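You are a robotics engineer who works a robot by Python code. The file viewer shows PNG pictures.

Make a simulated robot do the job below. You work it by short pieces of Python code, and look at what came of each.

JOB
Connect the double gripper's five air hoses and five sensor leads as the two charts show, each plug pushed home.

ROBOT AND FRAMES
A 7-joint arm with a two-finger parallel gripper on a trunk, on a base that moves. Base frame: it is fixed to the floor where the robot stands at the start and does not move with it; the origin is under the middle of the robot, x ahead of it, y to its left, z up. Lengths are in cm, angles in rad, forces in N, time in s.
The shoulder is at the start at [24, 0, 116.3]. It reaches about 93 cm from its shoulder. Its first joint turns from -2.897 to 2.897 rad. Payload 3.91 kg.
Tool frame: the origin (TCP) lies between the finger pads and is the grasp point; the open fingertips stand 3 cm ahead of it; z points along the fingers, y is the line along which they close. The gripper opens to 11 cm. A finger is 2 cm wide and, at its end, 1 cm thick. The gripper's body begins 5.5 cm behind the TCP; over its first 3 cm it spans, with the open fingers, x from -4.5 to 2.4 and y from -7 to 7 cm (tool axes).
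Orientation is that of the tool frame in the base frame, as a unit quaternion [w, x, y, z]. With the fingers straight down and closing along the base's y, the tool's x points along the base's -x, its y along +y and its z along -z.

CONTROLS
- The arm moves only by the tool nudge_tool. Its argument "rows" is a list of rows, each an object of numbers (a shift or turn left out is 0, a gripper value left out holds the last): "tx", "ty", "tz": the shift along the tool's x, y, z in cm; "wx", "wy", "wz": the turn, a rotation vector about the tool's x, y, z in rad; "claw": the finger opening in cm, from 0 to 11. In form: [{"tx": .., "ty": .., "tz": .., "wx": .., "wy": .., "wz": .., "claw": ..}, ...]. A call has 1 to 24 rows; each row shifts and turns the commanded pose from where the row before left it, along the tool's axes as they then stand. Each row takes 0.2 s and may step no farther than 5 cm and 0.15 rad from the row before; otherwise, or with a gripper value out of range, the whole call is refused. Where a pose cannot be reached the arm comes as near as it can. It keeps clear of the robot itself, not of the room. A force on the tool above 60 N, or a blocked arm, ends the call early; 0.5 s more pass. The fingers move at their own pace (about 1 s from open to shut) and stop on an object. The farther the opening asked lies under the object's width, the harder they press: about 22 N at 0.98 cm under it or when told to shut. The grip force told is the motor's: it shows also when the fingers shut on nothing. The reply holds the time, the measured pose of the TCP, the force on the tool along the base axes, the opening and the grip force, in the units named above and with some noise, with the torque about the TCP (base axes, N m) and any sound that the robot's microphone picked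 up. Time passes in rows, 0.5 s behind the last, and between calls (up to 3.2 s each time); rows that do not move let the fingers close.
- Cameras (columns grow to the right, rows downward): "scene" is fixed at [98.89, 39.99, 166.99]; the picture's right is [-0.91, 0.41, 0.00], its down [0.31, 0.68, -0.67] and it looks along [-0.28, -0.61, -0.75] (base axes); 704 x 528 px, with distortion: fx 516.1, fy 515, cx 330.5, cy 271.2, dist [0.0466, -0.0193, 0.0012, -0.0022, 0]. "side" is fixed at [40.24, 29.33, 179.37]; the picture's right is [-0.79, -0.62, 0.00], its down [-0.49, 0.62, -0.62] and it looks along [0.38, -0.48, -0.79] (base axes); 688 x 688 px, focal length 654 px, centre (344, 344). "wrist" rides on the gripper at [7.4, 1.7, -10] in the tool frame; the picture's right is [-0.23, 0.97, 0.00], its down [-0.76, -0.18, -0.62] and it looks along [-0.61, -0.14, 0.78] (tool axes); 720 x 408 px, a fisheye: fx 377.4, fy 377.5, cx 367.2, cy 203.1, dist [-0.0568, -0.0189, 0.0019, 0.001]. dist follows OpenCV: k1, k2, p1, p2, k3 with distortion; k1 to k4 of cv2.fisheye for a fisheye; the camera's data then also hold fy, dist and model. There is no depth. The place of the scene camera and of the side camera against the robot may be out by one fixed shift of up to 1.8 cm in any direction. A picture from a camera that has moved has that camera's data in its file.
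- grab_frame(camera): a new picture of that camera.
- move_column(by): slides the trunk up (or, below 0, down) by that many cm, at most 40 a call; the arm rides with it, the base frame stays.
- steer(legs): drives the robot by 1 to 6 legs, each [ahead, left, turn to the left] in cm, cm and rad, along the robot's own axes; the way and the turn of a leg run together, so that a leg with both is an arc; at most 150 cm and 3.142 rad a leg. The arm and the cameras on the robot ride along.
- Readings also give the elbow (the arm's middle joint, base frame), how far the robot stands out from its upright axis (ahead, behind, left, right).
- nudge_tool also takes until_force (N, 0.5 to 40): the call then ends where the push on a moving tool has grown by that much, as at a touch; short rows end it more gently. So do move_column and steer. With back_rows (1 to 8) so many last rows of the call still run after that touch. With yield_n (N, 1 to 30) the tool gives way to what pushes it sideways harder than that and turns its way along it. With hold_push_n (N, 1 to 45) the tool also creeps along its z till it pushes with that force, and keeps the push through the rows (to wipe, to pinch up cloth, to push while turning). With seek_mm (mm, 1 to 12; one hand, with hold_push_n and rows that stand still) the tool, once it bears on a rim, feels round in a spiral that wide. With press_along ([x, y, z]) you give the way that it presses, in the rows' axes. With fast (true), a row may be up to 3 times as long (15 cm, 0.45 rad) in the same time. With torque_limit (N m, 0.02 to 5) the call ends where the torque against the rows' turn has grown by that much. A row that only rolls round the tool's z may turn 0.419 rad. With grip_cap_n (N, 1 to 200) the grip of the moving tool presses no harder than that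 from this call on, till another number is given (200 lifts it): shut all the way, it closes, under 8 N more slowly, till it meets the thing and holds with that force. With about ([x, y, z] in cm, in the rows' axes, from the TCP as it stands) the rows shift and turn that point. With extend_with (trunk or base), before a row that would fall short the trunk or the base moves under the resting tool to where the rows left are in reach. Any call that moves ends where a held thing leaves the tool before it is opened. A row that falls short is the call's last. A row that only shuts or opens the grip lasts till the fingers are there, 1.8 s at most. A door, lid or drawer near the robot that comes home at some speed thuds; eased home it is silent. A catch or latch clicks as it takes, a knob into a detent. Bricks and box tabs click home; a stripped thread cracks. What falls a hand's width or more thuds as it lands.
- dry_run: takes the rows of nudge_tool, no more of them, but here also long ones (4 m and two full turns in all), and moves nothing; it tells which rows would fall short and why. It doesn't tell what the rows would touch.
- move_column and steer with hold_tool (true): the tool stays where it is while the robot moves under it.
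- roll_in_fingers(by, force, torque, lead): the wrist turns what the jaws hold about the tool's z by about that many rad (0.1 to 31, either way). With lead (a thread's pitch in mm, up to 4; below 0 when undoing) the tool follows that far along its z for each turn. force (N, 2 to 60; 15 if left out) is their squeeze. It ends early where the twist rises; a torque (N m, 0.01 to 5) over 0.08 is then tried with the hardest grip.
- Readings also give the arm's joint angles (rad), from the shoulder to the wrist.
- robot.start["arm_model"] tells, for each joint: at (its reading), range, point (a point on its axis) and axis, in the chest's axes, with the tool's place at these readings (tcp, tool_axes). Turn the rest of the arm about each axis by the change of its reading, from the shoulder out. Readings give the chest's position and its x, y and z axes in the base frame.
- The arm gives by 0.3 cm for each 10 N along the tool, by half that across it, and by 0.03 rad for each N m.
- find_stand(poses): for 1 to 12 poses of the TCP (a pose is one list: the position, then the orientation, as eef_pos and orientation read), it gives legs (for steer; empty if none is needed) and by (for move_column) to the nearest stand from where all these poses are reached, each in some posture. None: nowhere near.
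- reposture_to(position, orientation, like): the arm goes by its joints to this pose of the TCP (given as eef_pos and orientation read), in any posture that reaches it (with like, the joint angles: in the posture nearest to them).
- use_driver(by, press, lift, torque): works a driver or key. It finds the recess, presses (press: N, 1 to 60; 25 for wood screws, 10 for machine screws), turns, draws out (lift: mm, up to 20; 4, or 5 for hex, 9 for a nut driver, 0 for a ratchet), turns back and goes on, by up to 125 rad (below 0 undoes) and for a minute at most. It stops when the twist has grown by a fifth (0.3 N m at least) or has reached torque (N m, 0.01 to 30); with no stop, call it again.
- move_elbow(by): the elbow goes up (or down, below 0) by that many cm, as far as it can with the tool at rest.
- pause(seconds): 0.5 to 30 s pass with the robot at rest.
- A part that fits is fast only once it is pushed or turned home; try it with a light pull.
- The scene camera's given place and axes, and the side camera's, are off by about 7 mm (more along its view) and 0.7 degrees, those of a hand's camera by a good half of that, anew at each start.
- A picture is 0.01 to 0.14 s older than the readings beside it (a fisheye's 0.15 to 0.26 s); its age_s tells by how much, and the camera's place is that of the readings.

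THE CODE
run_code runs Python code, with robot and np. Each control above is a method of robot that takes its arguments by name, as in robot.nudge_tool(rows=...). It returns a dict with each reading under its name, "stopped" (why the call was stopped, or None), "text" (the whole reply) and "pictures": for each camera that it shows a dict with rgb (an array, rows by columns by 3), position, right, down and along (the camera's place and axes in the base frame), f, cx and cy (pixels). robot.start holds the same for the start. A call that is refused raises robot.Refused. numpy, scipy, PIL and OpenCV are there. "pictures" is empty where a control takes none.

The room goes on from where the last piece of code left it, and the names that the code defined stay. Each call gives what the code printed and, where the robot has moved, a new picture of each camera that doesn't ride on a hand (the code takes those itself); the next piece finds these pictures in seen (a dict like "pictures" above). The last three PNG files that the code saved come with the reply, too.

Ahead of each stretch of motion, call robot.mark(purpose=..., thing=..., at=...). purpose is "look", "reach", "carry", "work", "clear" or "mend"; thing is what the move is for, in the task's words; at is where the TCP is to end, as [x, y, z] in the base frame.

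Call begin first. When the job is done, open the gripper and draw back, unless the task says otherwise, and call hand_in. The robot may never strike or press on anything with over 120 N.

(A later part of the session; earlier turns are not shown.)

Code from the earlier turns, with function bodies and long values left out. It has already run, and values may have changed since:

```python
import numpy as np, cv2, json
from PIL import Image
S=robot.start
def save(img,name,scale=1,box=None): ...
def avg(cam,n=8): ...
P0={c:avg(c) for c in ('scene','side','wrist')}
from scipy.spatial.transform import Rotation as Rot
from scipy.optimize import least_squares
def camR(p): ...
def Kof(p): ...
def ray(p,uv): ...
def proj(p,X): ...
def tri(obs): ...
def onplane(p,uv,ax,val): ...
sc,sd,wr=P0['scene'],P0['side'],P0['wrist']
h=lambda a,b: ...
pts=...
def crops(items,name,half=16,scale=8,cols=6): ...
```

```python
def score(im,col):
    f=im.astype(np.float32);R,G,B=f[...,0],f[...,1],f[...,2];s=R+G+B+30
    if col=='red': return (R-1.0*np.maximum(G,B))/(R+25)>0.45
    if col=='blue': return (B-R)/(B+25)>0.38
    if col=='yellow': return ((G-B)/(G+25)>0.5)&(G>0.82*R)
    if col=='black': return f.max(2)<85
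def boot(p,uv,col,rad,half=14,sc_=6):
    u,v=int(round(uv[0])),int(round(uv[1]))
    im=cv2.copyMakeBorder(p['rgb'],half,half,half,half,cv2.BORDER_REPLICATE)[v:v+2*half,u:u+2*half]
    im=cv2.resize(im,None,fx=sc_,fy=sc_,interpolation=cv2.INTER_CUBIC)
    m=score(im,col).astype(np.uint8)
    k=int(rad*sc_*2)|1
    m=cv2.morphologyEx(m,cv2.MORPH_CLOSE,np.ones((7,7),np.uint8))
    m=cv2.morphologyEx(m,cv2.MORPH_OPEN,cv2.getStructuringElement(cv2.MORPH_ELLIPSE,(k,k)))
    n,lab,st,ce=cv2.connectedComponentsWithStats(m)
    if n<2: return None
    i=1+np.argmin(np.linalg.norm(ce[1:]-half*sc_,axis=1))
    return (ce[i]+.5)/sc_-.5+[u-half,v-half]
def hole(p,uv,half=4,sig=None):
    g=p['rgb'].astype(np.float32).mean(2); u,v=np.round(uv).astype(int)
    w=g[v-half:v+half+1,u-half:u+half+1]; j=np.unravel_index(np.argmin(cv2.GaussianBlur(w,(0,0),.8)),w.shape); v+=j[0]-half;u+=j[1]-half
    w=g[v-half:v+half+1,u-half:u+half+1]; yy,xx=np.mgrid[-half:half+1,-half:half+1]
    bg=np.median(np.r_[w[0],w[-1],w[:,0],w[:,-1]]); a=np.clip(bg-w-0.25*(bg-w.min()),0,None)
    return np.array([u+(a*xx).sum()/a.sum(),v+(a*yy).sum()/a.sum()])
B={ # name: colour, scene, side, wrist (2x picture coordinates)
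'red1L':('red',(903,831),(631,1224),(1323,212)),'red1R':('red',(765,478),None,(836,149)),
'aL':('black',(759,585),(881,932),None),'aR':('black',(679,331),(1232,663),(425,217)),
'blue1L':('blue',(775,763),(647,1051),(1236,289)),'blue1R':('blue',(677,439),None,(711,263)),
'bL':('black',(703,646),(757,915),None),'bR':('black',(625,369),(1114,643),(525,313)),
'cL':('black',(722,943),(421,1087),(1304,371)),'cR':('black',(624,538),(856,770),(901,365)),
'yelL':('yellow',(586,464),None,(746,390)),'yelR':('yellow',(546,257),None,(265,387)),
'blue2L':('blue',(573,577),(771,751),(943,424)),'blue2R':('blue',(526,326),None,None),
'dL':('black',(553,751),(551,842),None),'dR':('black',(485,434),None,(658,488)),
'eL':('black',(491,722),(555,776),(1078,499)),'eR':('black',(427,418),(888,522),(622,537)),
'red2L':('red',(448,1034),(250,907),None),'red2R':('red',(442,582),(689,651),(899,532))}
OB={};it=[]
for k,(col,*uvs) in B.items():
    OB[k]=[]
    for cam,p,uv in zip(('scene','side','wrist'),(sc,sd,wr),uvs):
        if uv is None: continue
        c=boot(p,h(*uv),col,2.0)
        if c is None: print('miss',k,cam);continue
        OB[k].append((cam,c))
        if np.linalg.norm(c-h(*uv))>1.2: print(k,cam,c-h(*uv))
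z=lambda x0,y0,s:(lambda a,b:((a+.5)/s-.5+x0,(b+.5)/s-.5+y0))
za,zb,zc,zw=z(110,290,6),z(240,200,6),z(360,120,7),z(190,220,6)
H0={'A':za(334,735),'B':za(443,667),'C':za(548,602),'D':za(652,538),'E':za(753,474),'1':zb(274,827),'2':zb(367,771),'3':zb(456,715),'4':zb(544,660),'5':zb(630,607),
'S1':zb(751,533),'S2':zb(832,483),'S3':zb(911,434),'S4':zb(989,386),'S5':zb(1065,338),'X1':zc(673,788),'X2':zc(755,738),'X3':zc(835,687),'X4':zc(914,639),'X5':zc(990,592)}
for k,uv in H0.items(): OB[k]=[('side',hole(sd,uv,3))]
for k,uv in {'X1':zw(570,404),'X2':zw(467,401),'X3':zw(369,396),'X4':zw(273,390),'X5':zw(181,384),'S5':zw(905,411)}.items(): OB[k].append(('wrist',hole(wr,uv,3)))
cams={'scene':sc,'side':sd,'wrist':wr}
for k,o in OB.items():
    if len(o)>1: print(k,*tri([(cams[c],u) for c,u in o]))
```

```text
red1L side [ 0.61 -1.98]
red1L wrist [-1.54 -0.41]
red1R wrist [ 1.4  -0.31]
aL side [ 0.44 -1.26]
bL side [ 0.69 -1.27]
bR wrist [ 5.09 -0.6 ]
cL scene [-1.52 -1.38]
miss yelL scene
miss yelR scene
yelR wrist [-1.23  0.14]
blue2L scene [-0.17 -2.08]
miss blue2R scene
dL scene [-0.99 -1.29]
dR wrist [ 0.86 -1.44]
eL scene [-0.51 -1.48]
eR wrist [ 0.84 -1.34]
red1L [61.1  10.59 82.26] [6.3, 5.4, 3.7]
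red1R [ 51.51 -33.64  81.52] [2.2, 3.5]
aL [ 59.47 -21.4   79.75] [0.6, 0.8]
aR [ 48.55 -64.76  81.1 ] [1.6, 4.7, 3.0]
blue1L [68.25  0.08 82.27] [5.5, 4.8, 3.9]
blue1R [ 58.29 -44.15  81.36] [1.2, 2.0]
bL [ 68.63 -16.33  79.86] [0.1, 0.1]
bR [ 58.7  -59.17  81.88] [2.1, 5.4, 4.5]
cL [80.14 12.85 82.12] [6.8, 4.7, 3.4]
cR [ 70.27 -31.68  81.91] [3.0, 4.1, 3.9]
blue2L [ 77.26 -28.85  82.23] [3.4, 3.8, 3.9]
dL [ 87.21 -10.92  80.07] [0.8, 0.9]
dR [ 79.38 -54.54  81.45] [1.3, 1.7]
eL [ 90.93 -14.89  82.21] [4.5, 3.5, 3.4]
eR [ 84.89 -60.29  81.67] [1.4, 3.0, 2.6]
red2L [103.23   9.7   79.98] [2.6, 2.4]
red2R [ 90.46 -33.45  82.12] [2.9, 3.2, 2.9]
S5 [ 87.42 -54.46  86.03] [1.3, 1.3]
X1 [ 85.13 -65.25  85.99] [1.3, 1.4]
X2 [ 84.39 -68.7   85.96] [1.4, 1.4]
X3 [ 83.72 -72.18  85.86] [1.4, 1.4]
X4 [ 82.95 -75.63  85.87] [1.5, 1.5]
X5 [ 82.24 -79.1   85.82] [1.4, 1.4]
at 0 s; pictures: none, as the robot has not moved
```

```python
for k,(col,*uvs) in B.items():
    o=[]
    for cam,p,uv in zip(('scene','side','wrist'),(sc,sd,wr),uvs):
        if uv is None: continue
        m=np.array(h(*uv));c=boot(p,m,col,2.0)
        o.append((cam,(c+m)/2 if c is not None and np.linalg.norm(c-m)<1.0 else m))
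    OB[k]=o
zs=z(130,120,5)
EX={'valveFLb':[('scene',h(440,951)),('side',za(298,842))],'gripFLb':[('scene',zs(414,1150)),('side',zb(220,937))],'gripFLt':[('scene',zs(378,1025)),('side',zb(201,772))],
'gripBLt':[('scene',zs(142,1062)),('side',zb(42,610))],'gripFRt':[('scene',zs(345,374)),('side',zb(1129,205))],
'hubFLt':[('scene',zs(345,289)),('side',zc(638,705))],'hubFRt':[('scene',zs(329,76)),('side',zc(1062,445))],'hubBRt':[('scene',zs(163,92)),('side',zc(864,318))],
'hubFLb':[('scene',zs(372,417)),('side',zc(611,909)),('wrist',zw(648,320))],
'valveFRt':[('scene',zs(387,1170)),('side',za(790,338))],'valveFLt':[('scene',h(422,908)),('side',za(230,680))],
'star_f':[('scene',zs(330,692)),('side',zb(372,422))],'par_FLt':[('scene',zs(296,470)),('side',zc(126,833))],'par_fing':[('scene',zs(190,288)),('side',zc(143,510))],
'jaw_fing':[('scene',zs(229,612)),('side',zb(232,345))],
'air_BR':[('scene',h(290,659)),('side',h(464,579))],'air_BL':[('scene',h(272,988)),('side',h(173,741))],'air_TR':[('scene',h(46,476)),('side',h(351,297))],
'sen_TL':[('scene',h(126,176)),('side',h(747,122))],'sen_TR':[('scene',h(161,50)),('side',h(960,28))],
}
OB.update(EX)
def adj(p,d):
    q=dict(p);R=Rot.from_rotvec(d[3:6]).as_matrix()
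    q['position']=p['position']+d[:3]
    for k in('right','down','along'): q[k]=R@p[k]
    return q
keys=[k for k in OB if len(OB[k])>1]
X0=np.array([tri([(cams[c],u) for c,u in OB[k]])[0] for k in keys])
def unpack(x):
    sh=x[:3];return {'scene':adj(sc,x[3:9]+np.r_[sh,0,0,0]),'side':adj(sd,x[9:15]+np.r_[sh,0,0,0]),'wrist':adj(wr,x[15:21])},x[21],x[22:].reshape(-1,3)
def res(x):
    C,zp,X=unpack(x);r=[x[:3]/1.0,x[3:6]/.5,x[6:9]/.008,x[9:12]/.5,x[12:15]/.008,x[15:18]/.25,x[18:21]/.004]
    for k,P in zip(keys,X):
        for c,u in OB[k]: r.append((proj(C[c],P)-u)/.5)
        if k in B: r.append([(P[2]-zp)/.05])
        if k.endswith('b') and k not in B: r.append([(P[2]-zp+.68)/.1])
    return np.concatenate(r)
s=least_squares(res,np.r_[np.zeros(21),81.5,X0.ravel()],loss='soft_l1')
CAM,zp,X=unpack(s.x);print(s.x[:22].round(3),s.cost,len(s.fun))
PT=dict(zip(keys,X))
a=PT['gripFLt']-PT['gripFRt'];print('grip yaw',np.degrees(np.arctan2(-a[0],a[1])))
a=PT['hubFLt']-PT['hubFRt'];print('hub yaw',np.degrees(np.arctan2(-a[0],a[1])))
a=PT['valveFLt']-PT['valveFRt'];print('valve yaw',np.degrees(np.arctan2(-a[0],a[1])))
a=PT['valveFLt']-PT['hubFRt'];yaw=np.arctan2(-a[0],a[1]);print('all',np.degrees(yaw))
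U=np.array([np.cos(yaw),np.sin(yaw),0]);V=np.array([-np.sin(yaw),np.cos(yaw),0]);Z=np.array([0,0,1.]);TF=np.array([U,V,Z])
for k in keys: print(k,PT[k],TF@PT[k])
```

```text
[ 0.29  0.83  0.64 -0.3   0.26  0.31 -0.    0.01  0.01  0.44 -0.07 -0.14  0.   -0.   -0.01 -0.02 -0.04 -0.03 -0.   -0.01 -0.   83.11] 56.59578182871246 245
grip yaw -12.770381479642987
hub yaw -12.131492276156006
valve yaw -13.085209742221616
all -12.760241776875253
red1L [61.2  11.2  83.14] [57.22 24.44 83.14]
red1R [ 51.18 -33.68  83.11] [ 57.35 -21.54  83.11]
aL [ 59.58 -19.13  83.12] [62.33 -5.49 83.12]
aR [ 48.54 -63.45  83.12] [ 61.35 -51.16  83.12]
blue1L [68.31  0.55 83.13] [66.5  15.62 83.13]
blue1R [ 57.92 -43.95  83.12] [ 66.19 -30.08  83.12]
bL [ 68.56 -14.21  83.11] [70.    1.29 83.11]
bR [ 58.54 -58.92  83.12] [ 70.11 -44.53  83.12]
cL [80.16 13.3  83.1 ] [75.24 30.67 83.1 ]
cR [ 70.1  -31.35  83.1 ] [ 75.3  -15.09  83.1 ]
yelL [ 69.76 -44.09  83.13] [ 77.77 -27.59  83.13]
yelR [ 58.71 -88.31  83.11] [ 76.76 -73.16  83.11]
blue2L [ 77.29 -28.39  83.1 ] [ 81.65 -10.61  83.1 ]
dL [86.68 -9.   83.11] [86.53 10.37 83.11]
dR [ 78.96 -54.25  83.1 ] [ 88.99 -35.47  83.1 ]
eL [ 90.96 -14.38  83.1 ] [91.89  6.07 83.1 ]
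eR [ 84.7  -59.7   83.11] [ 95.79 -39.52  83.11]
red2L [102.41  10.96  83.11] [97.46 33.31 83.11]
red2R [ 90.4 -33.2  83.1] [ 95.5  -12.42  83.1 ]
S5 [ 88.24 -54.59  86.18] [ 98.12 -33.75  86.18]
X1 [ 85.82 -65.37  86.21] [ 98.13 -44.8   86.21]
X2 [ 85.02 -68.8   86.22] [ 98.12 -48.32  86.22]
X3 [ 84.3  -72.25  86.16] [ 98.17 -51.85  86.16]
X4 [ 83.47 -75.66  86.21] [ 98.12 -55.35  86.21]
X5 [ 82.7  -79.08  86.22] [ 98.12 -58.86  86.22]
valveFLb [101.39   4.34  82.49] [97.93 26.62 82.49]
gripFLb [ 96.07 -19.87  82.48] [98.09  1.84 82.48]
gripFLt [ 96.01 -19.93  90.63] [98.05  1.77 90.63]
gripBLt [104.17 -21.82  90.53] [106.42   1.73  90.53]
gripFRt [ 87.67 -56.74  90.95] [ 98.04 -35.97  90.95]
hubFLt [ 86.08 -62.69  91.15] [ 97.8  -42.13  91.15]
hubFRt [ 82.21 -80.71  91.09] [ 98.01 -60.56  91.09]
hubBRt [ 90.36 -82.92  90.78] [106.45 -60.91  90.78]
hubFLb [ 86.16 -63.3   82.54] [ 98.02 -42.71  82.54]
valveFRt [ 97.37 -13.3   91.17] [97.9   8.53 91.17]
valveFLt [101.45   4.27  90.92] [98.01 26.57 90.92]
star_f [ 94.14 -26.42 101.27] [ 97.65  -4.98 101.27]
par_FLt [ 91.82 -45.21  95.8 ] [ 99.54 -23.81  95.8 ]
par_fing [ 93.77 -48.12 103.75] [102.08 -26.22 103.75]
jaw_fing [ 96.71 -24.3  108.01] [ 99.69  -2.34 108.01]
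air_BR [105.87 -20.4   93.99] [107.76   3.48  93.99]
air_BL [112.08   6.98  93.97] [107.77  31.56  93.97]
air_TR [115.53 -22.5  118.07] [117.65   3.57 118.07]
sen_TL [106.67 -62.9  117.93] [117.93 -37.78 117.93]
sen_TR [100.32 -89.83 118.13] [117.68 -65.45 118.13]
at 0 s; pictures: none, as the robot has not moved
```

```python
for k in H0:
    p=CAM['side'];d=ray(p,OB[k][0][1]);t=(98.08-U@p['position'])/(U@d);PT['h'+k]=p['position']+t*d;print(k,TF@PT['h'+k])
PT['blue2R']=onplane(CAM['scene'],h(526,326),2,83.11);print('blue2R',TF@PT['blue2R'])
for n,uv in {'FR':h(682,228),'F2':h(1016,1050),'R2':h(310,262)}.items(): print('table',n,TF@onplane(CAM['scene'],uv,2,82.43))
for n,uv in {'F':h(515,1374),'BL':h(33,817),'L':h(360,1368)}.items(): print('table',n,TF@onplane(CAM['side'],uv,2,82.43))
for uv in [(967,805),(1100,757),(1095,990),(1231,912)]: print('foot',onplane(CAM['scene'],h(*uv),2,0))
AM=S['arm_model'];Q0=np.array(AM['at']);RNG=np.array(AM['range']);AX=np.array(AM['axis']);AX/=np.linalg.norm(AX,axis=1)[:,None];PP=np.array(AM['point'])
def fk(q,full=False):
    R=np.eye(3);t=np.zeros(3);ax=[];pt=[]
    for i in range(7):
        ax.append(R@AX[i]);pt.append(R@PP[i]+t)
        Ri=Rot.from_rotvec(AX[i]*(q[i]-Q0[i])).as_matrix();t=t+R@(PP[i]-Ri@PP[i]);R=R@Ri
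    p=R@np.array(AM['tcp'])+t;Rt=R@np.array(AM['tool_axes']).T
    return (p,Rt,np.array(ax),np.array(pt)) if full else (p,Rt)
def ik(p,R,q,it=60,null=0.0):
    q=q.copy()
    for _ in range(it):
        pc,Rc,ax,pt=fk(q,True)
        e=np.r_[(p-pc)/30,Rot.from_matrix(R@Rc.T).as_rotvec()]
        J=np.vstack([np.cross(ax,pc-pt).T/30,ax.T]);Jp=J.T@np.linalg.inv(J@J.T+1e-3*np.eye(6))
        x=(q-RNG.mean(1))/(np.ptp(RNG,axis=1)/2)
        dq=Jp@e+null*(np.eye(7)-np.linalg.pinv(J)@J)@(-x**5)
        dq*=min(1,.3/np.abs(dq).max());q=np.clip(q+dq,RNG[:,0],RNG[:,1])
        if np.abs(dq).max()<1e-4:break
    return q,np.linalg.norm(e[:3])*30,np.linalg.norm(e[3:])
def toolR(fwd,lean):
    f=np.array(fwd,float);f[2]=0;f/=np.linalg.norm(f)
    zt=f*np.sin(lean)-Z*np.cos(lean);xt=-f*np.cos(lean)-Z*np.sin(lean)
    return np.c_[xt,np.cross(zt,xt),zt]
def T(u,v,zz): return TF.T@np.array([u,v,zz],float)
D=np.radians
tests={'X5':(T(96.3,-59,86.2),U,25),'X3':(T(96.3,-52,86.2),U,5),'S1':(T(96.3,-20,86.2),U,25),'2':(T(96.3,-4,86.2),U,25),'A':(T(96.3,24,86.2),U,25),'B':(T(96.3,21,86.2),U,8),
'red2L':(PT['red2L'],V,8),'eR':(PT['eR'],-V,5),'dR':(PT['dR'],-V,25),'mid L':(T(88,-5,83.1),V,25),'mid R':(T(88,-5,83.1),-V,25),'yelL':(PT['yelL'],V,25),'cR':(PT['cR'],-V,25),'bR':(PT['bR'],-V,25),'blue1L':(PT['blue1L'],V,25),'aR':(PT['aR'],-V,25),'red1L':(PT['red1L'],V,25)}
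def evalstand(bu,bv,hd,dz=0):
    b=T(bu,bv,0);Rb=Rot.from_euler('z',hd).as_matrix();ch=b+Rb@np.array([14,0,116.3+dz])
    qm,_,_=ik(Rb.T@(T(85,-15,95)-ch),Rb.T@toolR(U,D(25)),Q0,200,.2)
    for k,(g,f,l) in tests.items():
        R=toolR(f,D(l));p=g-2.7*R[:,2]
        q,e,a=ik(Rb.T@(p-ch),Rb.T@R,qm,100,.1)
        print(k.ljust(7),q,round(e,2),round(a,3),'elbow',TF@(Rb@fk(q,True)[3][3]+ch))
evalstand(16,-10,yaw)
```

```text
A [98.08 24.51 86.08]
B [98.08 20.98 86.09]
C [98.08 17.47 86.09]
D [98.08 13.96 86.11]
E [98.08 10.43 86.13]
1 [98.08 -0.59 86.16]
2 [98.08 -4.1  86.15]
3 [98.08 -7.62 86.18]
4 [ 98.08 -11.15  86.19]
5 [ 98.08 -14.66  86.19]
S1 [ 98.08 -19.68  86.21]
S2 [ 98.08 -23.18  86.22]
S3 [ 98.08 -26.69  86.21]
S4 [ 98.08 -30.19  86.23]
S5 [ 98.08 -33.71  86.23]
X1 [ 98.08 -44.73  86.29]
X2 [ 98.08 -48.27  86.28]
X3 [ 98.08 -51.72  86.29]
X4 [ 98.08 -55.29  86.3 ]
X5 [ 98.08 -58.79  86.3 ]
blue2R [ 81.61 -56.37  83.11]
table FR [ 55.1  -78.07  82.43]
table F2 [54.87 42.75 82.43]
table R2 [110.69 -78.5   82.43]
table F [54.65 36.32 82.43]
table BL [117.98  43.84  82.43]
table L [61.58 44.17 82.43]
foot [ 11.01 -17.96   0.  ]
foot [-17.25 -16.25   0.  ]
foot [11.52 16.33  0.  ]
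foot [-17.39  15.36   0.  ]
X5      [0.38 1.51 1.76 0.88 1.93 1.27 1.78] 0.0 0.0 elbow [ 72.12 -26.39 113.5 ]
X3      [0.25 1.49 1.65 0.81 1.65 1.42 2.07] 0.0 0.0 elbow [ 73.84 -22.4  113.26]
S1      [-0.71  1.56  1.8   1.87  2.08  1.21  1.85] 0.0 0.0 elbow [ 69.47  10.94 115.11]
2       [-1.07  1.56  1.8   1.9   2.02  1.08  2.17] 0.0 0.0 elbow [ 60.44  19.82 115.15]
A       [-1.36  1.51  1.73  1.46  1.67  0.97  3.  ] 0.0 0.008 elbow [ 50.86  24.39 113.45]
B       [-1.17  1.51  1.69  1.29  1.61  1.31  3.  ] 0.0 0.018 elbow [ 57.19  21.73 113.79]
red2L   [-0.92  1.45  1.66  0.61  1.71  1.38  1.85] 0.0 0.0 elbow [ 64.49  16.19 111.51]
eR      [-0.16  1.47  1.71  1.22  1.58  1.33  3.  ] 0.02 0.64 elbow [ 75.88  -7.87 112.22]
dR      [-0.56  1.39  1.72  1.7   1.58  1.05  3.  ] 0.01 0.605 elbow [ 71.8    5.76 109.29]
mid L   [-0.76  1.65  1.95  1.82  1.8   1.56  0.48] 0.0 0.0 elbow [ 68.43  12.31 117.91]
mid R   [-1.21  1.2   1.57  1.75  1.56  1.41  3.  ] 0.02 1.201 elbow [ 55.21  20.09 103.18]
yelL    [-0.25  1.67  1.97  1.88  1.58  1.6  -0.04] 0.0 0.0 elbow [ 75.65  -4.22 118.42]
cR      [-1.26  1.49  1.9   2.24  1.58  1.    3.  ] 0.02 0.781 elbow [ 54.29  22.99 112.34]
bR      [-0.31  1.68  1.98  2.14  1.87  0.75  2.79] 0.0 0.0 elbow [ 75.2   -2.05 118.81]
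blue1L  [-1.65  1.68  2.03  2.38  2.15  1.49  0.73] 0.0 0.0 elbow [ 40.38  26.08 118.83]
aR      [-0.07  1.61  1.94  2.17  2.05  0.89  2.45] 0.0 0.0 elbow [ 76.17 -10.66 116.29]
red1L   [-2.09  1.67  2.03  2.41  2.27  1.37  1.1 ] 0.0 0.0 elbow [ 24.98  22.84 118.37]
at 0 s; pictures: none, as the robot has not moved
```

```python
QF=np.array([-.7,1.7,1.6,1.8,-1.5,-1.4,-1.0])
def evalstand(bu,bv,hd,dz=0,verbose=True):
    b=T(bu,bv,0);Rb=Rot.from_euler('z',hd).as_matrix();ch=b+Rb@np.array([14,0,116.3+dz])
    qm,_,_=ik(Rb.T@(T(85,-15,95)-ch),Rb.T@toolR(U,D(25)),QF,100,.2);out=[]
    for k,(g,f,l) in tests.items():
        R=toolR(f,D(l));p=g-2.7*R[:,2]
        q,e,a=ik(Rb.T@(p-ch),Rb.T@R,qm,80,.15)
        m=np.minimum(q-RNG[:,0],RNG[:,1]-q);out.append((m.min()-e-a,k,int(m.argmin())+1))
        if verbose:print(k.ljust(7),q,round(e,2),round(a,3),'elbow',TF@(Rb@fk(q,True)[3][3]+ch))
    return sorted(out)[:3]
for st in [(16,-10,yaw),(16,-4,yaw),(16,-16,yaw),(12,-10,yaw),(20,-10,yaw),(16,-16,0)]:
    print(st,[(round(a,2),b,c) for a,b,c in evalstand(*st,verbose=False)])
evalstand(16,-12,yaw)
```

```text
(16, -10, np.float64(-0.2227082323570048)) [(np.float64(-0.17), 'yelL', 7), (np.float64(0.16), 'red1L', 4), (np.float64(0.18), 'blue1L', 4)]
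(16, -4, np.float64(-0.2227082323570048)) [(np.float64(-0.36), 'X3', 4), (np.float64(-0.2), 'yelL', 7), (np.float64(0.0), 'X5', 4)]
(16, -16, np.float64(-0.2227082323570048)) [(np.float64(-2.04), 'red2L', 4), (np.float64(-0.11), 'yelL', 7), (np.float64(0.25), 'aR', 4)]
(12, -10, np.float64(-0.2227082323570048)) [(np.float64(-1.52), 'red2L', 4), (np.float64(-0.06), 'yelL', 7), (np.float64(0.23), 'red1L', 4)]
(20, -10, np.float64(-0.2227082323570048)) [(np.float64(-0.26), 'yelL', 7), (np.float64(0.09), 'blue1L', 4), (np.float64(0.1), 'red1L', 4)]
(16, -16, 0) [(np.float64(-0.15), 'yelL', 7), (np.float64(0.18), 'red1L', 4), (np.float64(0.21), 'blue1L', 4)]
X5      [ 0.29  1.36  1.46  0.99 -0.91 -1.42 -1.31] 0.0 0.0 elbow [ 72.72 -25.59 109.  ]
X3      [ 0.18  1.42  1.49  0.91 -1.32 -1.5  -1.09] 0.0 0.0 elbow [ 74.42 -21.8  111.05]
S1      [-0.79  1.36  1.65  1.88 -0.95 -1.37 -1.15] 0.0 0.0 elbow [ 67.17  10.56 108.5 ]
2       [-1.14  1.31  1.62  1.88 -1.   -1.29 -0.79] 0.0 0.0 elbow [ 57.8   18.03 106.81]
A       [-1.36  1.25  1.43  1.41 -1.23 -1.21 -0.01] 0.0 0.0 elbow [ 50.48  20.91 105.57]
B       [-1.17  1.39  1.52  1.23 -1.38 -1.42 -0.05] 0.0 0.0 elbow [ 56.94  19.37 110.18]
red2L   [-0.83  1.37  1.32  0.41 -1.14 -1.43 -1.15] 0.0 0.0 elbow [ 66.42  11.92 110.12]
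eR      [-0.22  1.37  1.57  1.27 -1.42 -1.44  0.52] 0.0 0.0 elbow [ 75.19  -7.89 109.01]
dR      [-0.62  1.2   1.56  1.72 -1.41 -1.25  0.51] 0.0 0.0 elbow [ 69.31   4.68 103.21]
mid L   [-0.85  1.51  1.84  1.83 -1.21 -1.7  -2.59] 0.0 0.0 elbow [ 66.31  12.65 113.3 ]
mid R   [-1.23  1.26  1.61  1.72 -1.64 -1.37  1.11] 0.0 0.0 elbow [ 54.76  19.04 105.03]
yelL    [-0.37  1.48  1.83  1.92 -1.4  -1.8  -3.  ] 0.0 0.148 elbow [ 74.6   -2.27 112.22]
cR      [-1.37  1.27  1.8   2.23 -1.48 -1.25  0.72] 0.0 0.0 elbow [ 50.23  20.79 104.96]
bR      [-0.51  1.21  1.75  2.18 -1.13 -1.2  -0.12] 0.0 0.0 elbow [ 70.89   1.43 103.1 ]
blue1L  [-1.77  1.5   1.94  2.35 -0.91 -1.63 -2.23] 0.0 0.0 elbow [ 36.26  23.79 112.59]
aR      [-0.24  1.23  1.77  2.22 -0.99 -1.23 -0.46] 0.0 0.0 elbow [ 73.49  -7.28 103.46]
red1L   [-2.17  1.52  1.95  2.36 -0.84 -1.47 -1.88] 0.0 0.0 elbow [ 22.54  19.53 113.22]
at 0 s; pictures: none, as the robot has not moved
```

```python
def quat2R(q): return Rot.from_quat([q[1],q[2],q[3],q[0]]).as_matrix()
def R2quat(R): q=Rot.from_matrix(R).as_quat();return [float(q[3]),float(q[0]),float(q[1]),float(q[2])]
Rt0=quat2R(S['orientation']);p0=np.array(S['eef_pos'])
print('cam in tool',(Rt0.T@(wr['position']-p0)).round(3));print((camR(wr)@Rt0).round(4))
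im=cv2.resize(wr['rgb'],None,fx=4,fy=4,interpolation=cv2.INTER_CUBIC)
im=np.clip(255*(im/255.)**.6,0,255).astype(np.uint8)
for sy in(-1,1):
    for sx in(-1,1):
        for yy in (5.5,6.5):
            for zz in (3,0,-3):
                u=(proj(wr,p0+Rt0@[sx,sy*yy,zz])+.5)*4-.5;cv2.circle(im,tuple(np.round(u).astype(int)),3,(0,255,0) if yy==5.5 else (255,0,0),-1)
for xx in(2.4,):
    for yy in np.linspace(-7,7,15):
        for zz in(-5.5,-8.5):
            u=(proj(wr,p0+Rt0@[xx,yy,zz])+.5)*4-.5;cv2.circle(im,tuple(np.round(u).astype(int)),4,(0,255,255),-1)
save(im,'a.png',1,(300,560,1300,1632));save(im,'b.png',1,(1800,330,2800,1450))
ch0=np.array(S['chest position'])
def preview(q1,q0=Q0,ch=ch0,n=11):
    P=np.array([fk(q0+(q1-q0)*t)[0]+ch for t in np.linspace(0,1,n)]);d=P[-1]-P[0];t=np.clip((P-P[0])@d/(d@d),0,1)
    return np.linalg.norm(P-P[0]-t[:,None]*d,axis=1).max(),P
for tp,l in [([62,-24,105],25),([62,-24,115],25),([70,-24,105],25),([70,-24,120],25)]:
    R=toolR([0,-1,0],D(l));q,e,a=ik(np.array(tp)-ch0,R,QF,100,.15);dv,P=preview(q);print(tp,q,e,dv,P[:,2].min(),P[:,0].max())
```

```text
cam in tool [ 7.27  1.73 -9.93]
[[-0.23  0.97 -0.  ]
 [-0.76 -0.18 -0.62]
 [-0.61 -0.14  0.78]]
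[62, -24, 105] [-0.65  1.52  1.34  2.11 -1.69 -1.37  0.11] 1.5307386584112756e-07 22.44959325176111 104.99999994272528 67.14201383790683
[62, -24, 115] [-0.6   1.64  1.14  2.02 -1.87 -1.49  0.09] 1.757048728848388e-07 26.9400250787739 114.9999999187216 67.08435405689475
[70, -24, 105] [-0.58  1.51  1.33  1.85 -1.7  -1.4   0.3 ] 2.4468955432909906e-07 27.121864121820465 104.99999991669127 75.62982814924466
[70, -24, 120] [-0.5   1.7   1.11  1.68 -1.9  -1.59  0.28] 2.96599096277232e-07 31.575021904257216 119.99999988063783 75.84507513687021
at 0 s; pictures: a.png, b.png
```

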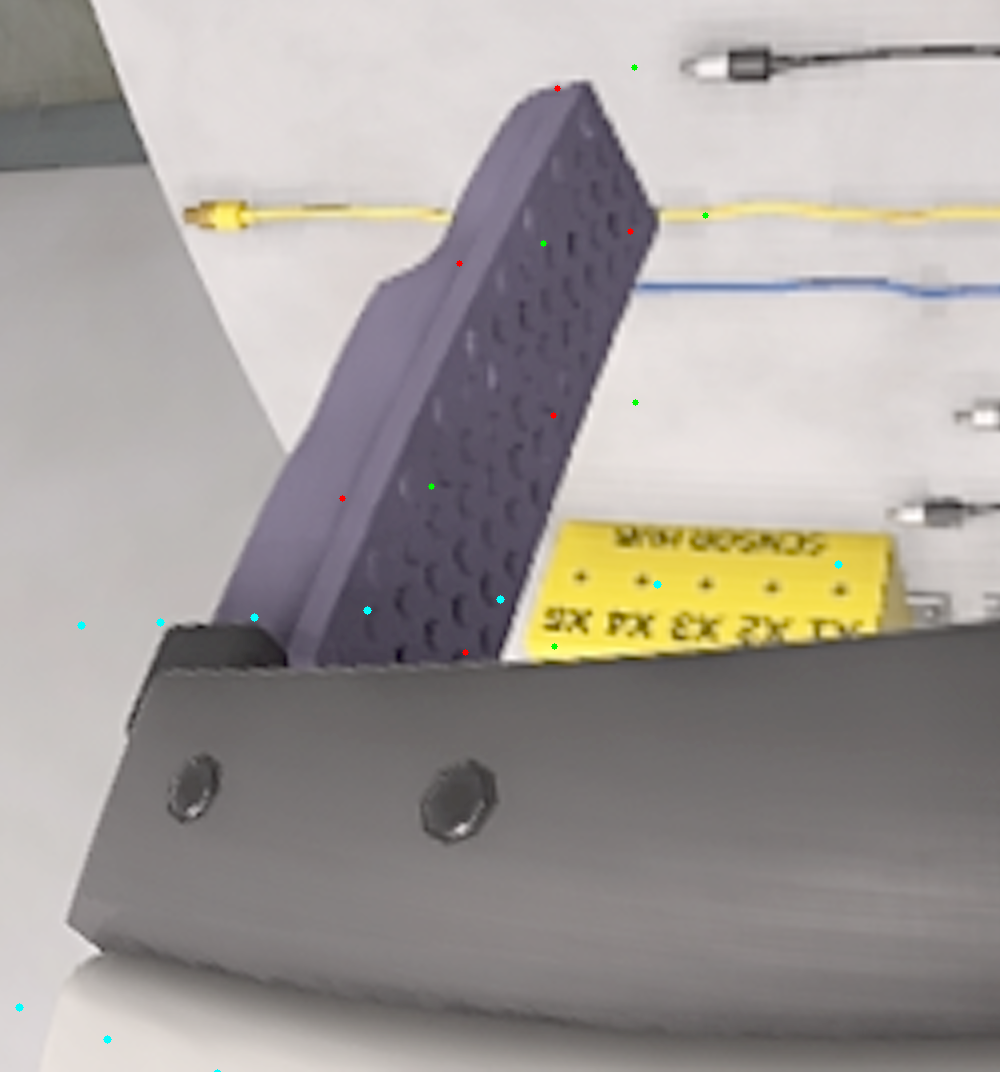

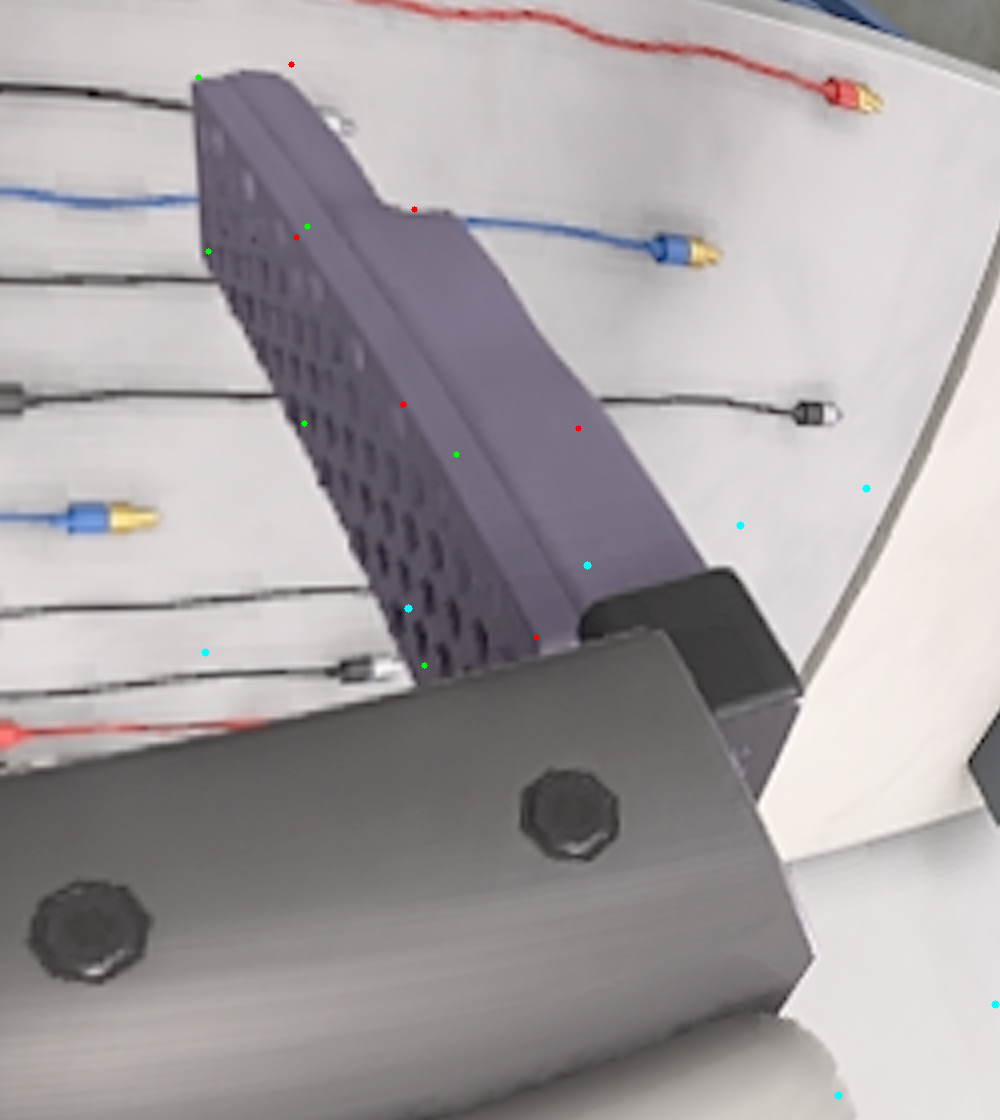

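```python
outs=[]
for tp in [[60,-20,98],[60,-20,104],[66,-18,98],[55,-24,100],[66,-18,104],[72,-18,100]]:
    for seed in ([-.7,1.7,1.6,1.8,-1.5,-1.4,0],[-.3,2.0,.9,1.8,-2.2,-1.0,0],[0,2.1,.5,1.8,-2.5,-.8,0],[-.9,1.3,1.7,1.8,-1.2,-1.4,0]):
        R=toolR([0,-1,0],D(25));q,e,a=ik(np.array(tp)-ch0,R,np.array(seed,float),100,0);dv,P=preview(q);print(tp,q,round(e,2),round(dv,1),P[:,2].min().round(1),P[:,0].max().round(1))
```

```text
[60, -20, 98] [-0.81  1.5   1.53  2.24 -1.61 -1.21  0.16] 0.0 19.5 98.0 66.3
[60, -20, 98] [-0.82  1.64  1.59  2.24 -1.68 -1.08  0.17] 0.0 18.2 98.0 65.1
[60, -20, 98] [-0.8   1.31  1.43  2.24 -1.52 -1.41  0.16] 0.0 21.4 98.0 67.9
[60, -20, 98] [-0.8   1.32  1.44  2.24 -1.52 -1.39  0.16] 0.0 21.2 98.0 67.8
[60, -20, 104] [-0.8   1.57  1.39  2.22 -1.75 -1.28  0.14] 0.0 20.7 104.0 65.9
[60, -20, 104] [-0.82  1.68  1.44  2.22 -1.81 -1.18  0.17] 0.0 19.8 104.0 65.2
[60, -20, 104] [-0.76  1.4   1.3   2.22 -1.65 -1.46  0.12] 0.0 22.2 104.0 67.0
[60, -20, 104] [-0.76  1.4   1.3   2.22 -1.65 -1.46  0.12] 0.0 22.2 104.0 67.0
[66, -18, 98] [-0.81  1.5   1.52  2.07 -1.67 -1.23  0.34] 0.0 23.4 98.0 73.2
[66, -18, 98] [-0.81  1.56  1.56  2.07 -1.71 -1.18  0.35] 0.0 22.9 98.0 72.7
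[66, -18, 98] [-0.77  1.22  1.34  2.07 -1.5  -1.52  0.33] 0.0 25.6 98.0 75.2
[66, -18, 98] [-0.8   1.34  1.42  2.07 -1.58 -1.39  0.33] 0.0 24.7 98.0 74.3
[55, -24, 100] [-0.71  1.54  1.49  2.34 -1.58 -1.21 -0.07] 0.0 15.3 100.0 59.2
[55, -24, 100] [-0.71  1.78  1.59  2.34 -1.69 -0.98 -0.05] 0.0 13.1 100.0 58.1
[55, -24, 100] [-0.71  1.54  1.49  2.34 -1.58 -1.21 -0.07] 0.0 15.3 100.0 59.2
[55, -24, 100] [-0.68  1.33  1.39  2.34 -1.49 -1.43 -0.06] 0.0 17.5 100.0 60.9
[66, -18, 104] [-0.8   1.57  1.4   2.05 -1.79 -1.3   0.32] 0.0 24.3 104.0 72.8
[66, -18, 104] [-0.81  1.61  1.43  2.05 -1.81 -1.27  0.33] 0.0 24.0 104.0 72.6
[66, -18, 104] [-0.73  1.31  1.23  2.05 -1.62 -1.57  0.29] 0.0 26.7 104.0 74.3
[66, -18, 104] [-0.77  1.42  1.3   2.05 -1.68 -1.46  0.3 ] 0.0 25.5 104.0 73.8
[72, -18, 100] [-0.73  1.52  1.47  1.85 -1.74 -1.29  0.47] 0.0 26.6 100.0 79.1
[72, -18, 100] [-0.73  1.55  1.5   1.85 -1.77 -1.25  0.47] 0.0 26.2 100.0 78.9
[72, -18, 100] [-0.67  1.25  1.25  1.85 -1.53 -1.56  0.45] 0.0 29.6 100.0 80.9
[72, -18, 100] [-0.71  1.39  1.37  1.85 -1.64 -1.42  0.45] 0.0 28.0 100.0 80.0
at 0 s; pictures: none, as the robot has not moved
```

```python
LOG=[];VIEWS=[]
ST={'r':S}
def upd(r,show=True):
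    ST['r']=r;LOG.append({k:v for k,v in r.items() if k!='pictures'})
    if show:
        extra=[l for l in r['text'].split('\n') if l.split(':')[0] not in('time_s','eef_pos','orientation','ft_force','wrist_torque','gripper_width','finger_force','joint angles','elbow','trunk travel left (down, up)','robot x, y, heading','stands out','chest position','chest axes')]
        print('t',r['time_s'],'tcpT',TF@r['eef_pos'],'F',TF@r['ft_force'],'M',TF@r['wrist_torque'],'w',r['gripper_width'],r['finger_force'],'q',r['joint angles'],'stop',r['stopped'],extra)
    return r
def pose(): r=ST['r'];return np.array(r['eef_pos'],float),quat2R(r['orientation'])
R=toolR([0,-1,0],D(25));tp=[58,-22,100]
q,e,a=ik(np.array(tp)-ch0,R,np.array([-.8,1.65,1.55,2.28,-1.68,-1.1,.1]),100,0);print(q,preview(q)[0])
robot.mark(purpose='reach',thing='first sensor lead',at=tp)
try:
    r=upd(robot.reposture_to(position=tp,orientation=R2quat(R),like=[float(x) for x in q]));print(r['text'])
    w1=avg('wrist',4);VIEWS.append((w1,dict(ST['r'])));save(w1['rgb'],'a.png',2)
except robot.Refused as ex: print('refused',ex)
```

```text
[-0.77  1.66  1.54  2.28 -1.68 -1.1   0.07] 16.8003261309023
t 5.5 tcpT [ 61.46  -8.62 100.01] F [-0.5  0.4  0.2] M [-0.    0.01  0.02] w 11.01 0.1 q [-0.766, 1.611, 1.513, 2.278, -1.665, -1.154, 0.063] stop None []
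time_s: 5.5
eef_pos: [58.04, -21.98, 100.01]
orientation: [0.153, 0.691, 0.69, -0.152]
ft_force: [-0.4, 0.5, 0.2]
wrist_torque: [0.0, 0.01, 0.02]
gripper_width: 11.01
finger_force: 0.1
joint angles: [-0.766, 1.611, 1.513, 2.278, -1.665, -1.154, 0.063]
elbow: [52.33, 22.59, 117.62]
trunk travel left (down, up): [-67.8, 0.4]
robot x, y, heading: [0.08, 0.04, 0.003]
stands out: [65.0, 34.0, 34.0, 34.0]
chest position: [14.05, -0.05, 116.14]
chest axes: [[1.0, 0.0, -0.0001], [0.0, 1.0, 0.0001], [0.0001, -0.0001, 1.0]]
at 6 s; pictures: scene, side, a.png
```

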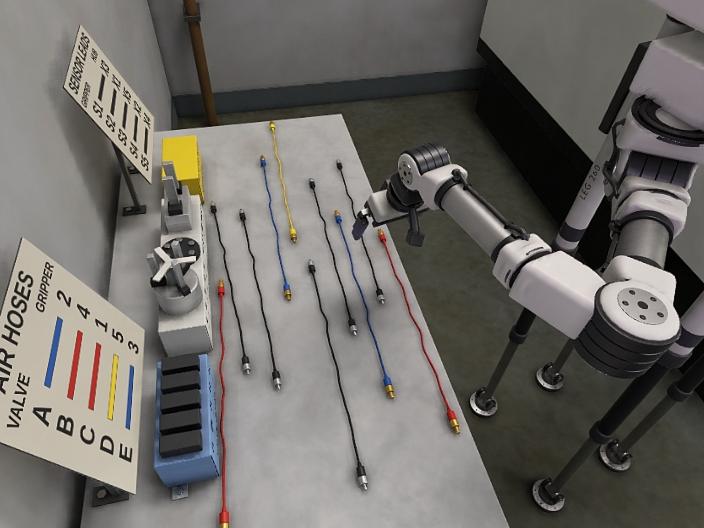

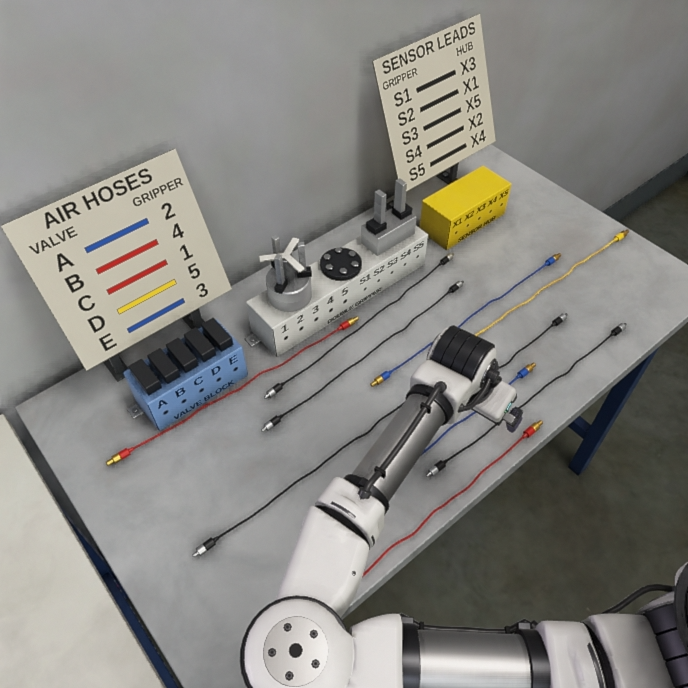

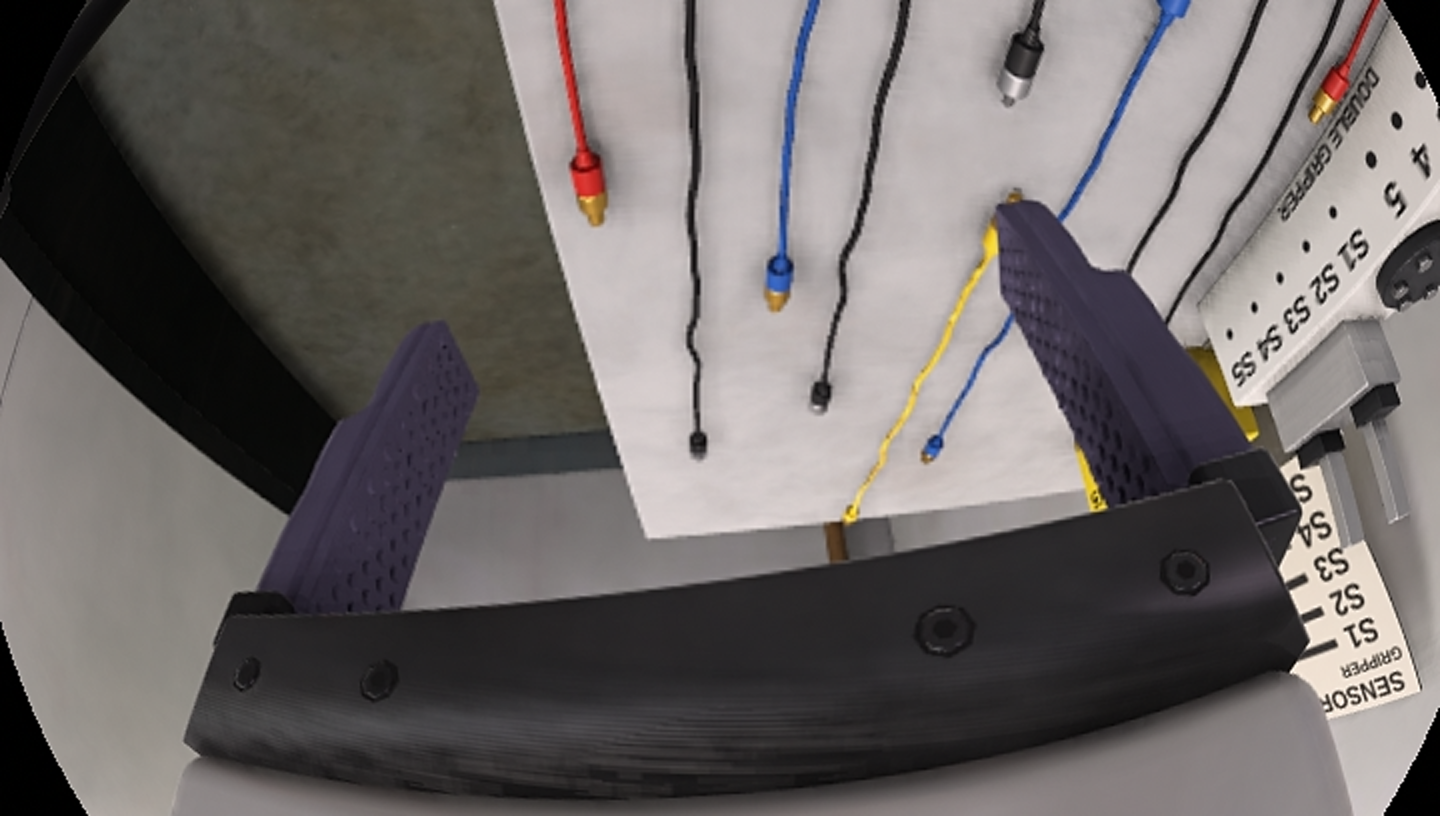

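```python
s1,d1=avg('scene',6),avg('side',6)
def adjc(name,p): q=dict(CAM[name]);q['rgb']=p['rgb'];return q
pp,Rt=pose();print((Rt.T@(w1['position']-pp)).round(3));print((camR(w1)@Rt).round(4))
def drawbox(p,box,s,pp,Rt):
    im=cv2.resize(p['rgb'][box[1]:box[3],box[0]:box[2]],None,fx=s,fy=s,interpolation=cv2.INTER_CUBIC);im=np.clip(255*(im/255.)**.7,0,255).astype(np.uint8)
    f=lambda X:tuple(np.round((proj(p,pp+Rt@np.array(X,float))-box[:2]+.5)*s-.5).astype(int))
    for zz in(-5.5,):
        c=[(-4.5,-7,zz),(-4.5,7,zz),(2.4,7,zz),(2.4,-7,zz)]
        for i in range(4): cv2.line(im,f(c[i]),f(c[(i+1)%4]),(0,255,0),1)
    for X in[(0,0,0),(0,5.5,3),(0,-5.5,3),(7.3,1.7,-10)]: cv2.circle(im,f(X),4,(255,0,0),-1)
    return im
save(drawbox(adjc('scene',s1),(335,130,475,260),8,pp,Rt),'a.png');save(drawbox(adjc('side',d1),(400,310,545,450),8,pp,Rt),'b.png')
```

```text
[ 7.45  1.7  -9.96]
[[-0.23  0.97 -0.  ]
 [-0.76 -0.18 -0.62]
 [-0.61 -0.14  0.78]]
at 6 s; pictures: a.png, b.png
```

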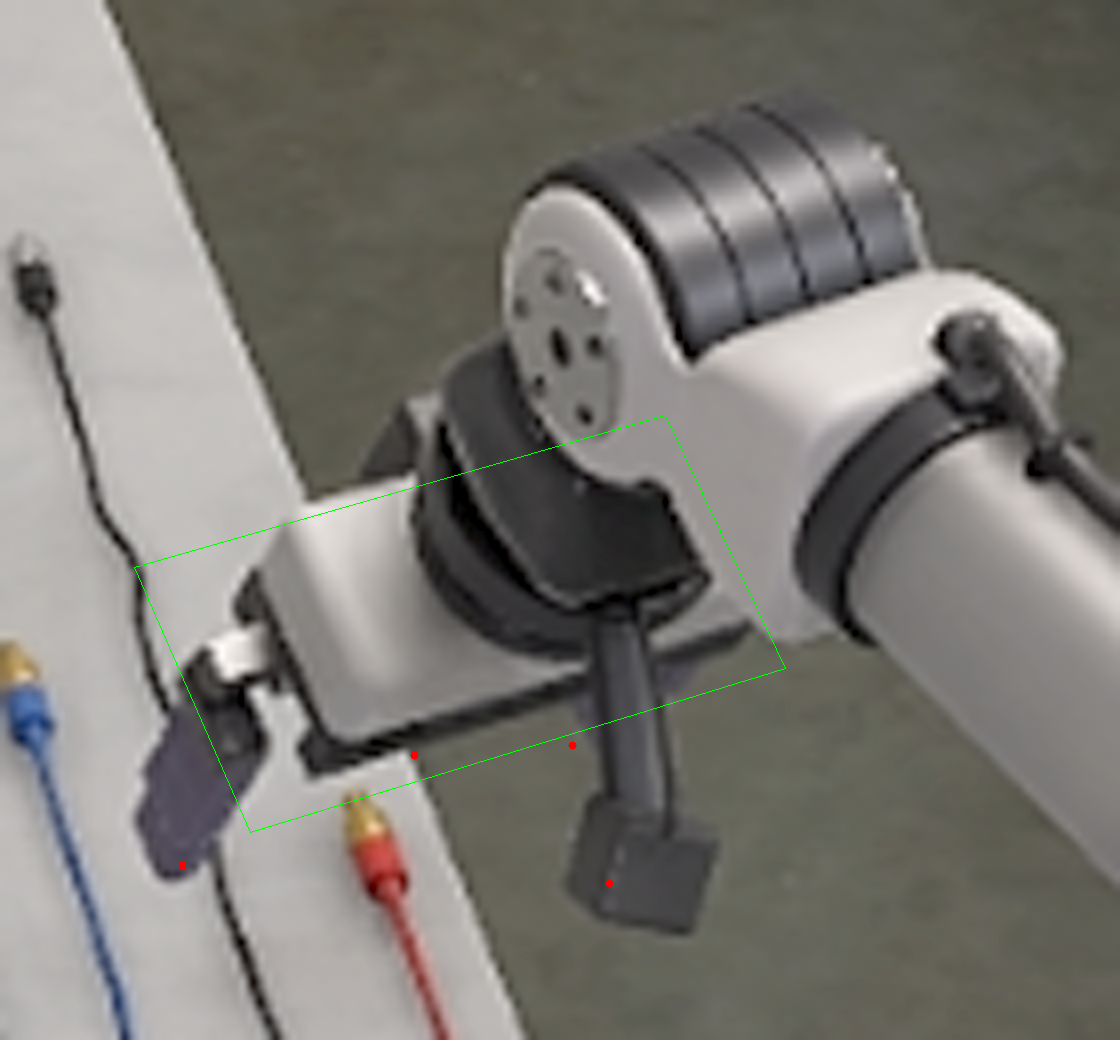

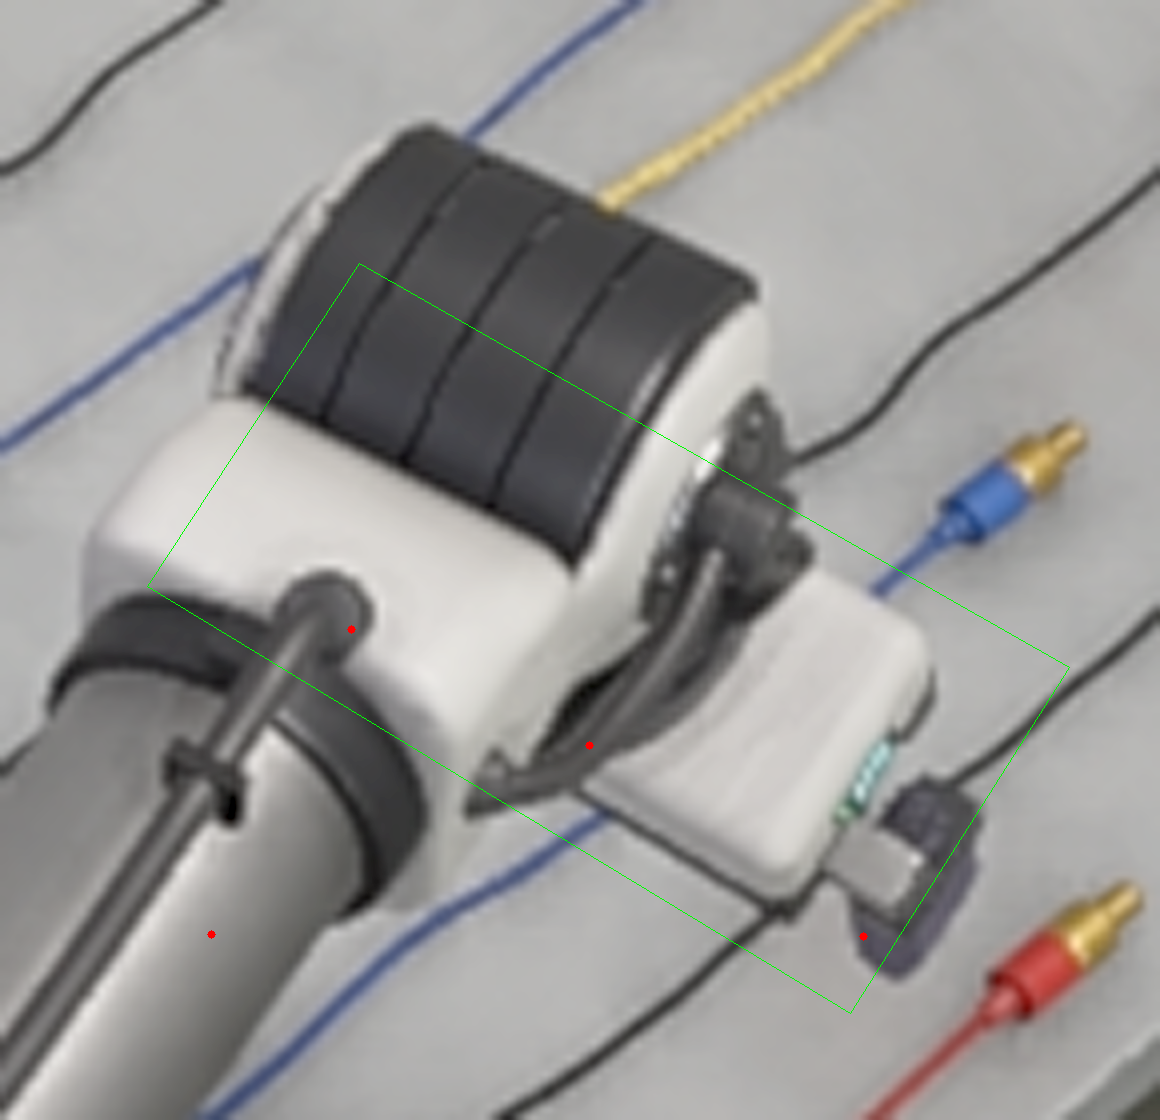

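```python
robot.mark(purpose='reach',thing='first sensor lead',at=[float(x) for x in T(74,-33,100)])
r=upd(robot.steer(legs=[[14.7,-12.75,float(yaw)]]));print(r['text'])
w2=avg('wrist',4);VIEWS.append((w2,dict(ST['r'])));save(w2['rgb'],'a.png',2)
pp,Rt=pose();print((Rt.T@(w2['position']-pp)).round(3));print((camR(w2)@Rt).round(4))
for i in range(4): print(robot.grab_frame(camera='wrist')['pictures']['wrist']['position'])
```

```text
t 7.5 tcpT [ 73.94 -32.78  99.91] F [-0.02  0.1   1.3 ] M [ 0.    0.   -0.01] w 11.01 0.1 q [-0.766, 1.611, 1.513, 2.278, -1.665, -1.155, 0.063] stop None []
time_s: 7.5
eef_pos: [64.87, -48.3, 99.91]
orientation: [0.134, 0.763, 0.609, -0.169]
ft_force: [0.0, 0.1, 1.3]
wrist_torque: [0.0, 0.0, -0.01]
gripper_width: 11.01
finger_force: 0.1
joint angles: [-0.766, 1.611, 1.513, 2.278, -1.665, -1.155, 0.063]
elbow: [69.25, -3.54, 117.58]
trunk travel left (down, up): [-67.5, 0.7]
robot x, y, heading: [13.36, -14.11, -0.225]
stands out: [65.0, 34.0, 34.0, 34.0]
chest position: [26.74, -17.12, 115.95]
chest axes: [[0.9756, -0.2194, -0.0005], [0.2194, 0.9756, 0.0005], [0.0004, -0.0006, 1.0]]
[ 7.44  1.75 -9.99]
[[-0.23  0.97 -0.  ]
 [-0.76 -0.18 -0.62]
 [-0.61 -0.14  0.78]]
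[ 69.02 -38.01 105.84]
[ 69.02 -38.01 105.84]
[ 69.02 -38.01 105.84]
[ 69.02 -38.01 105.84]
at 7 s; pictures: scene, side, a.png
```

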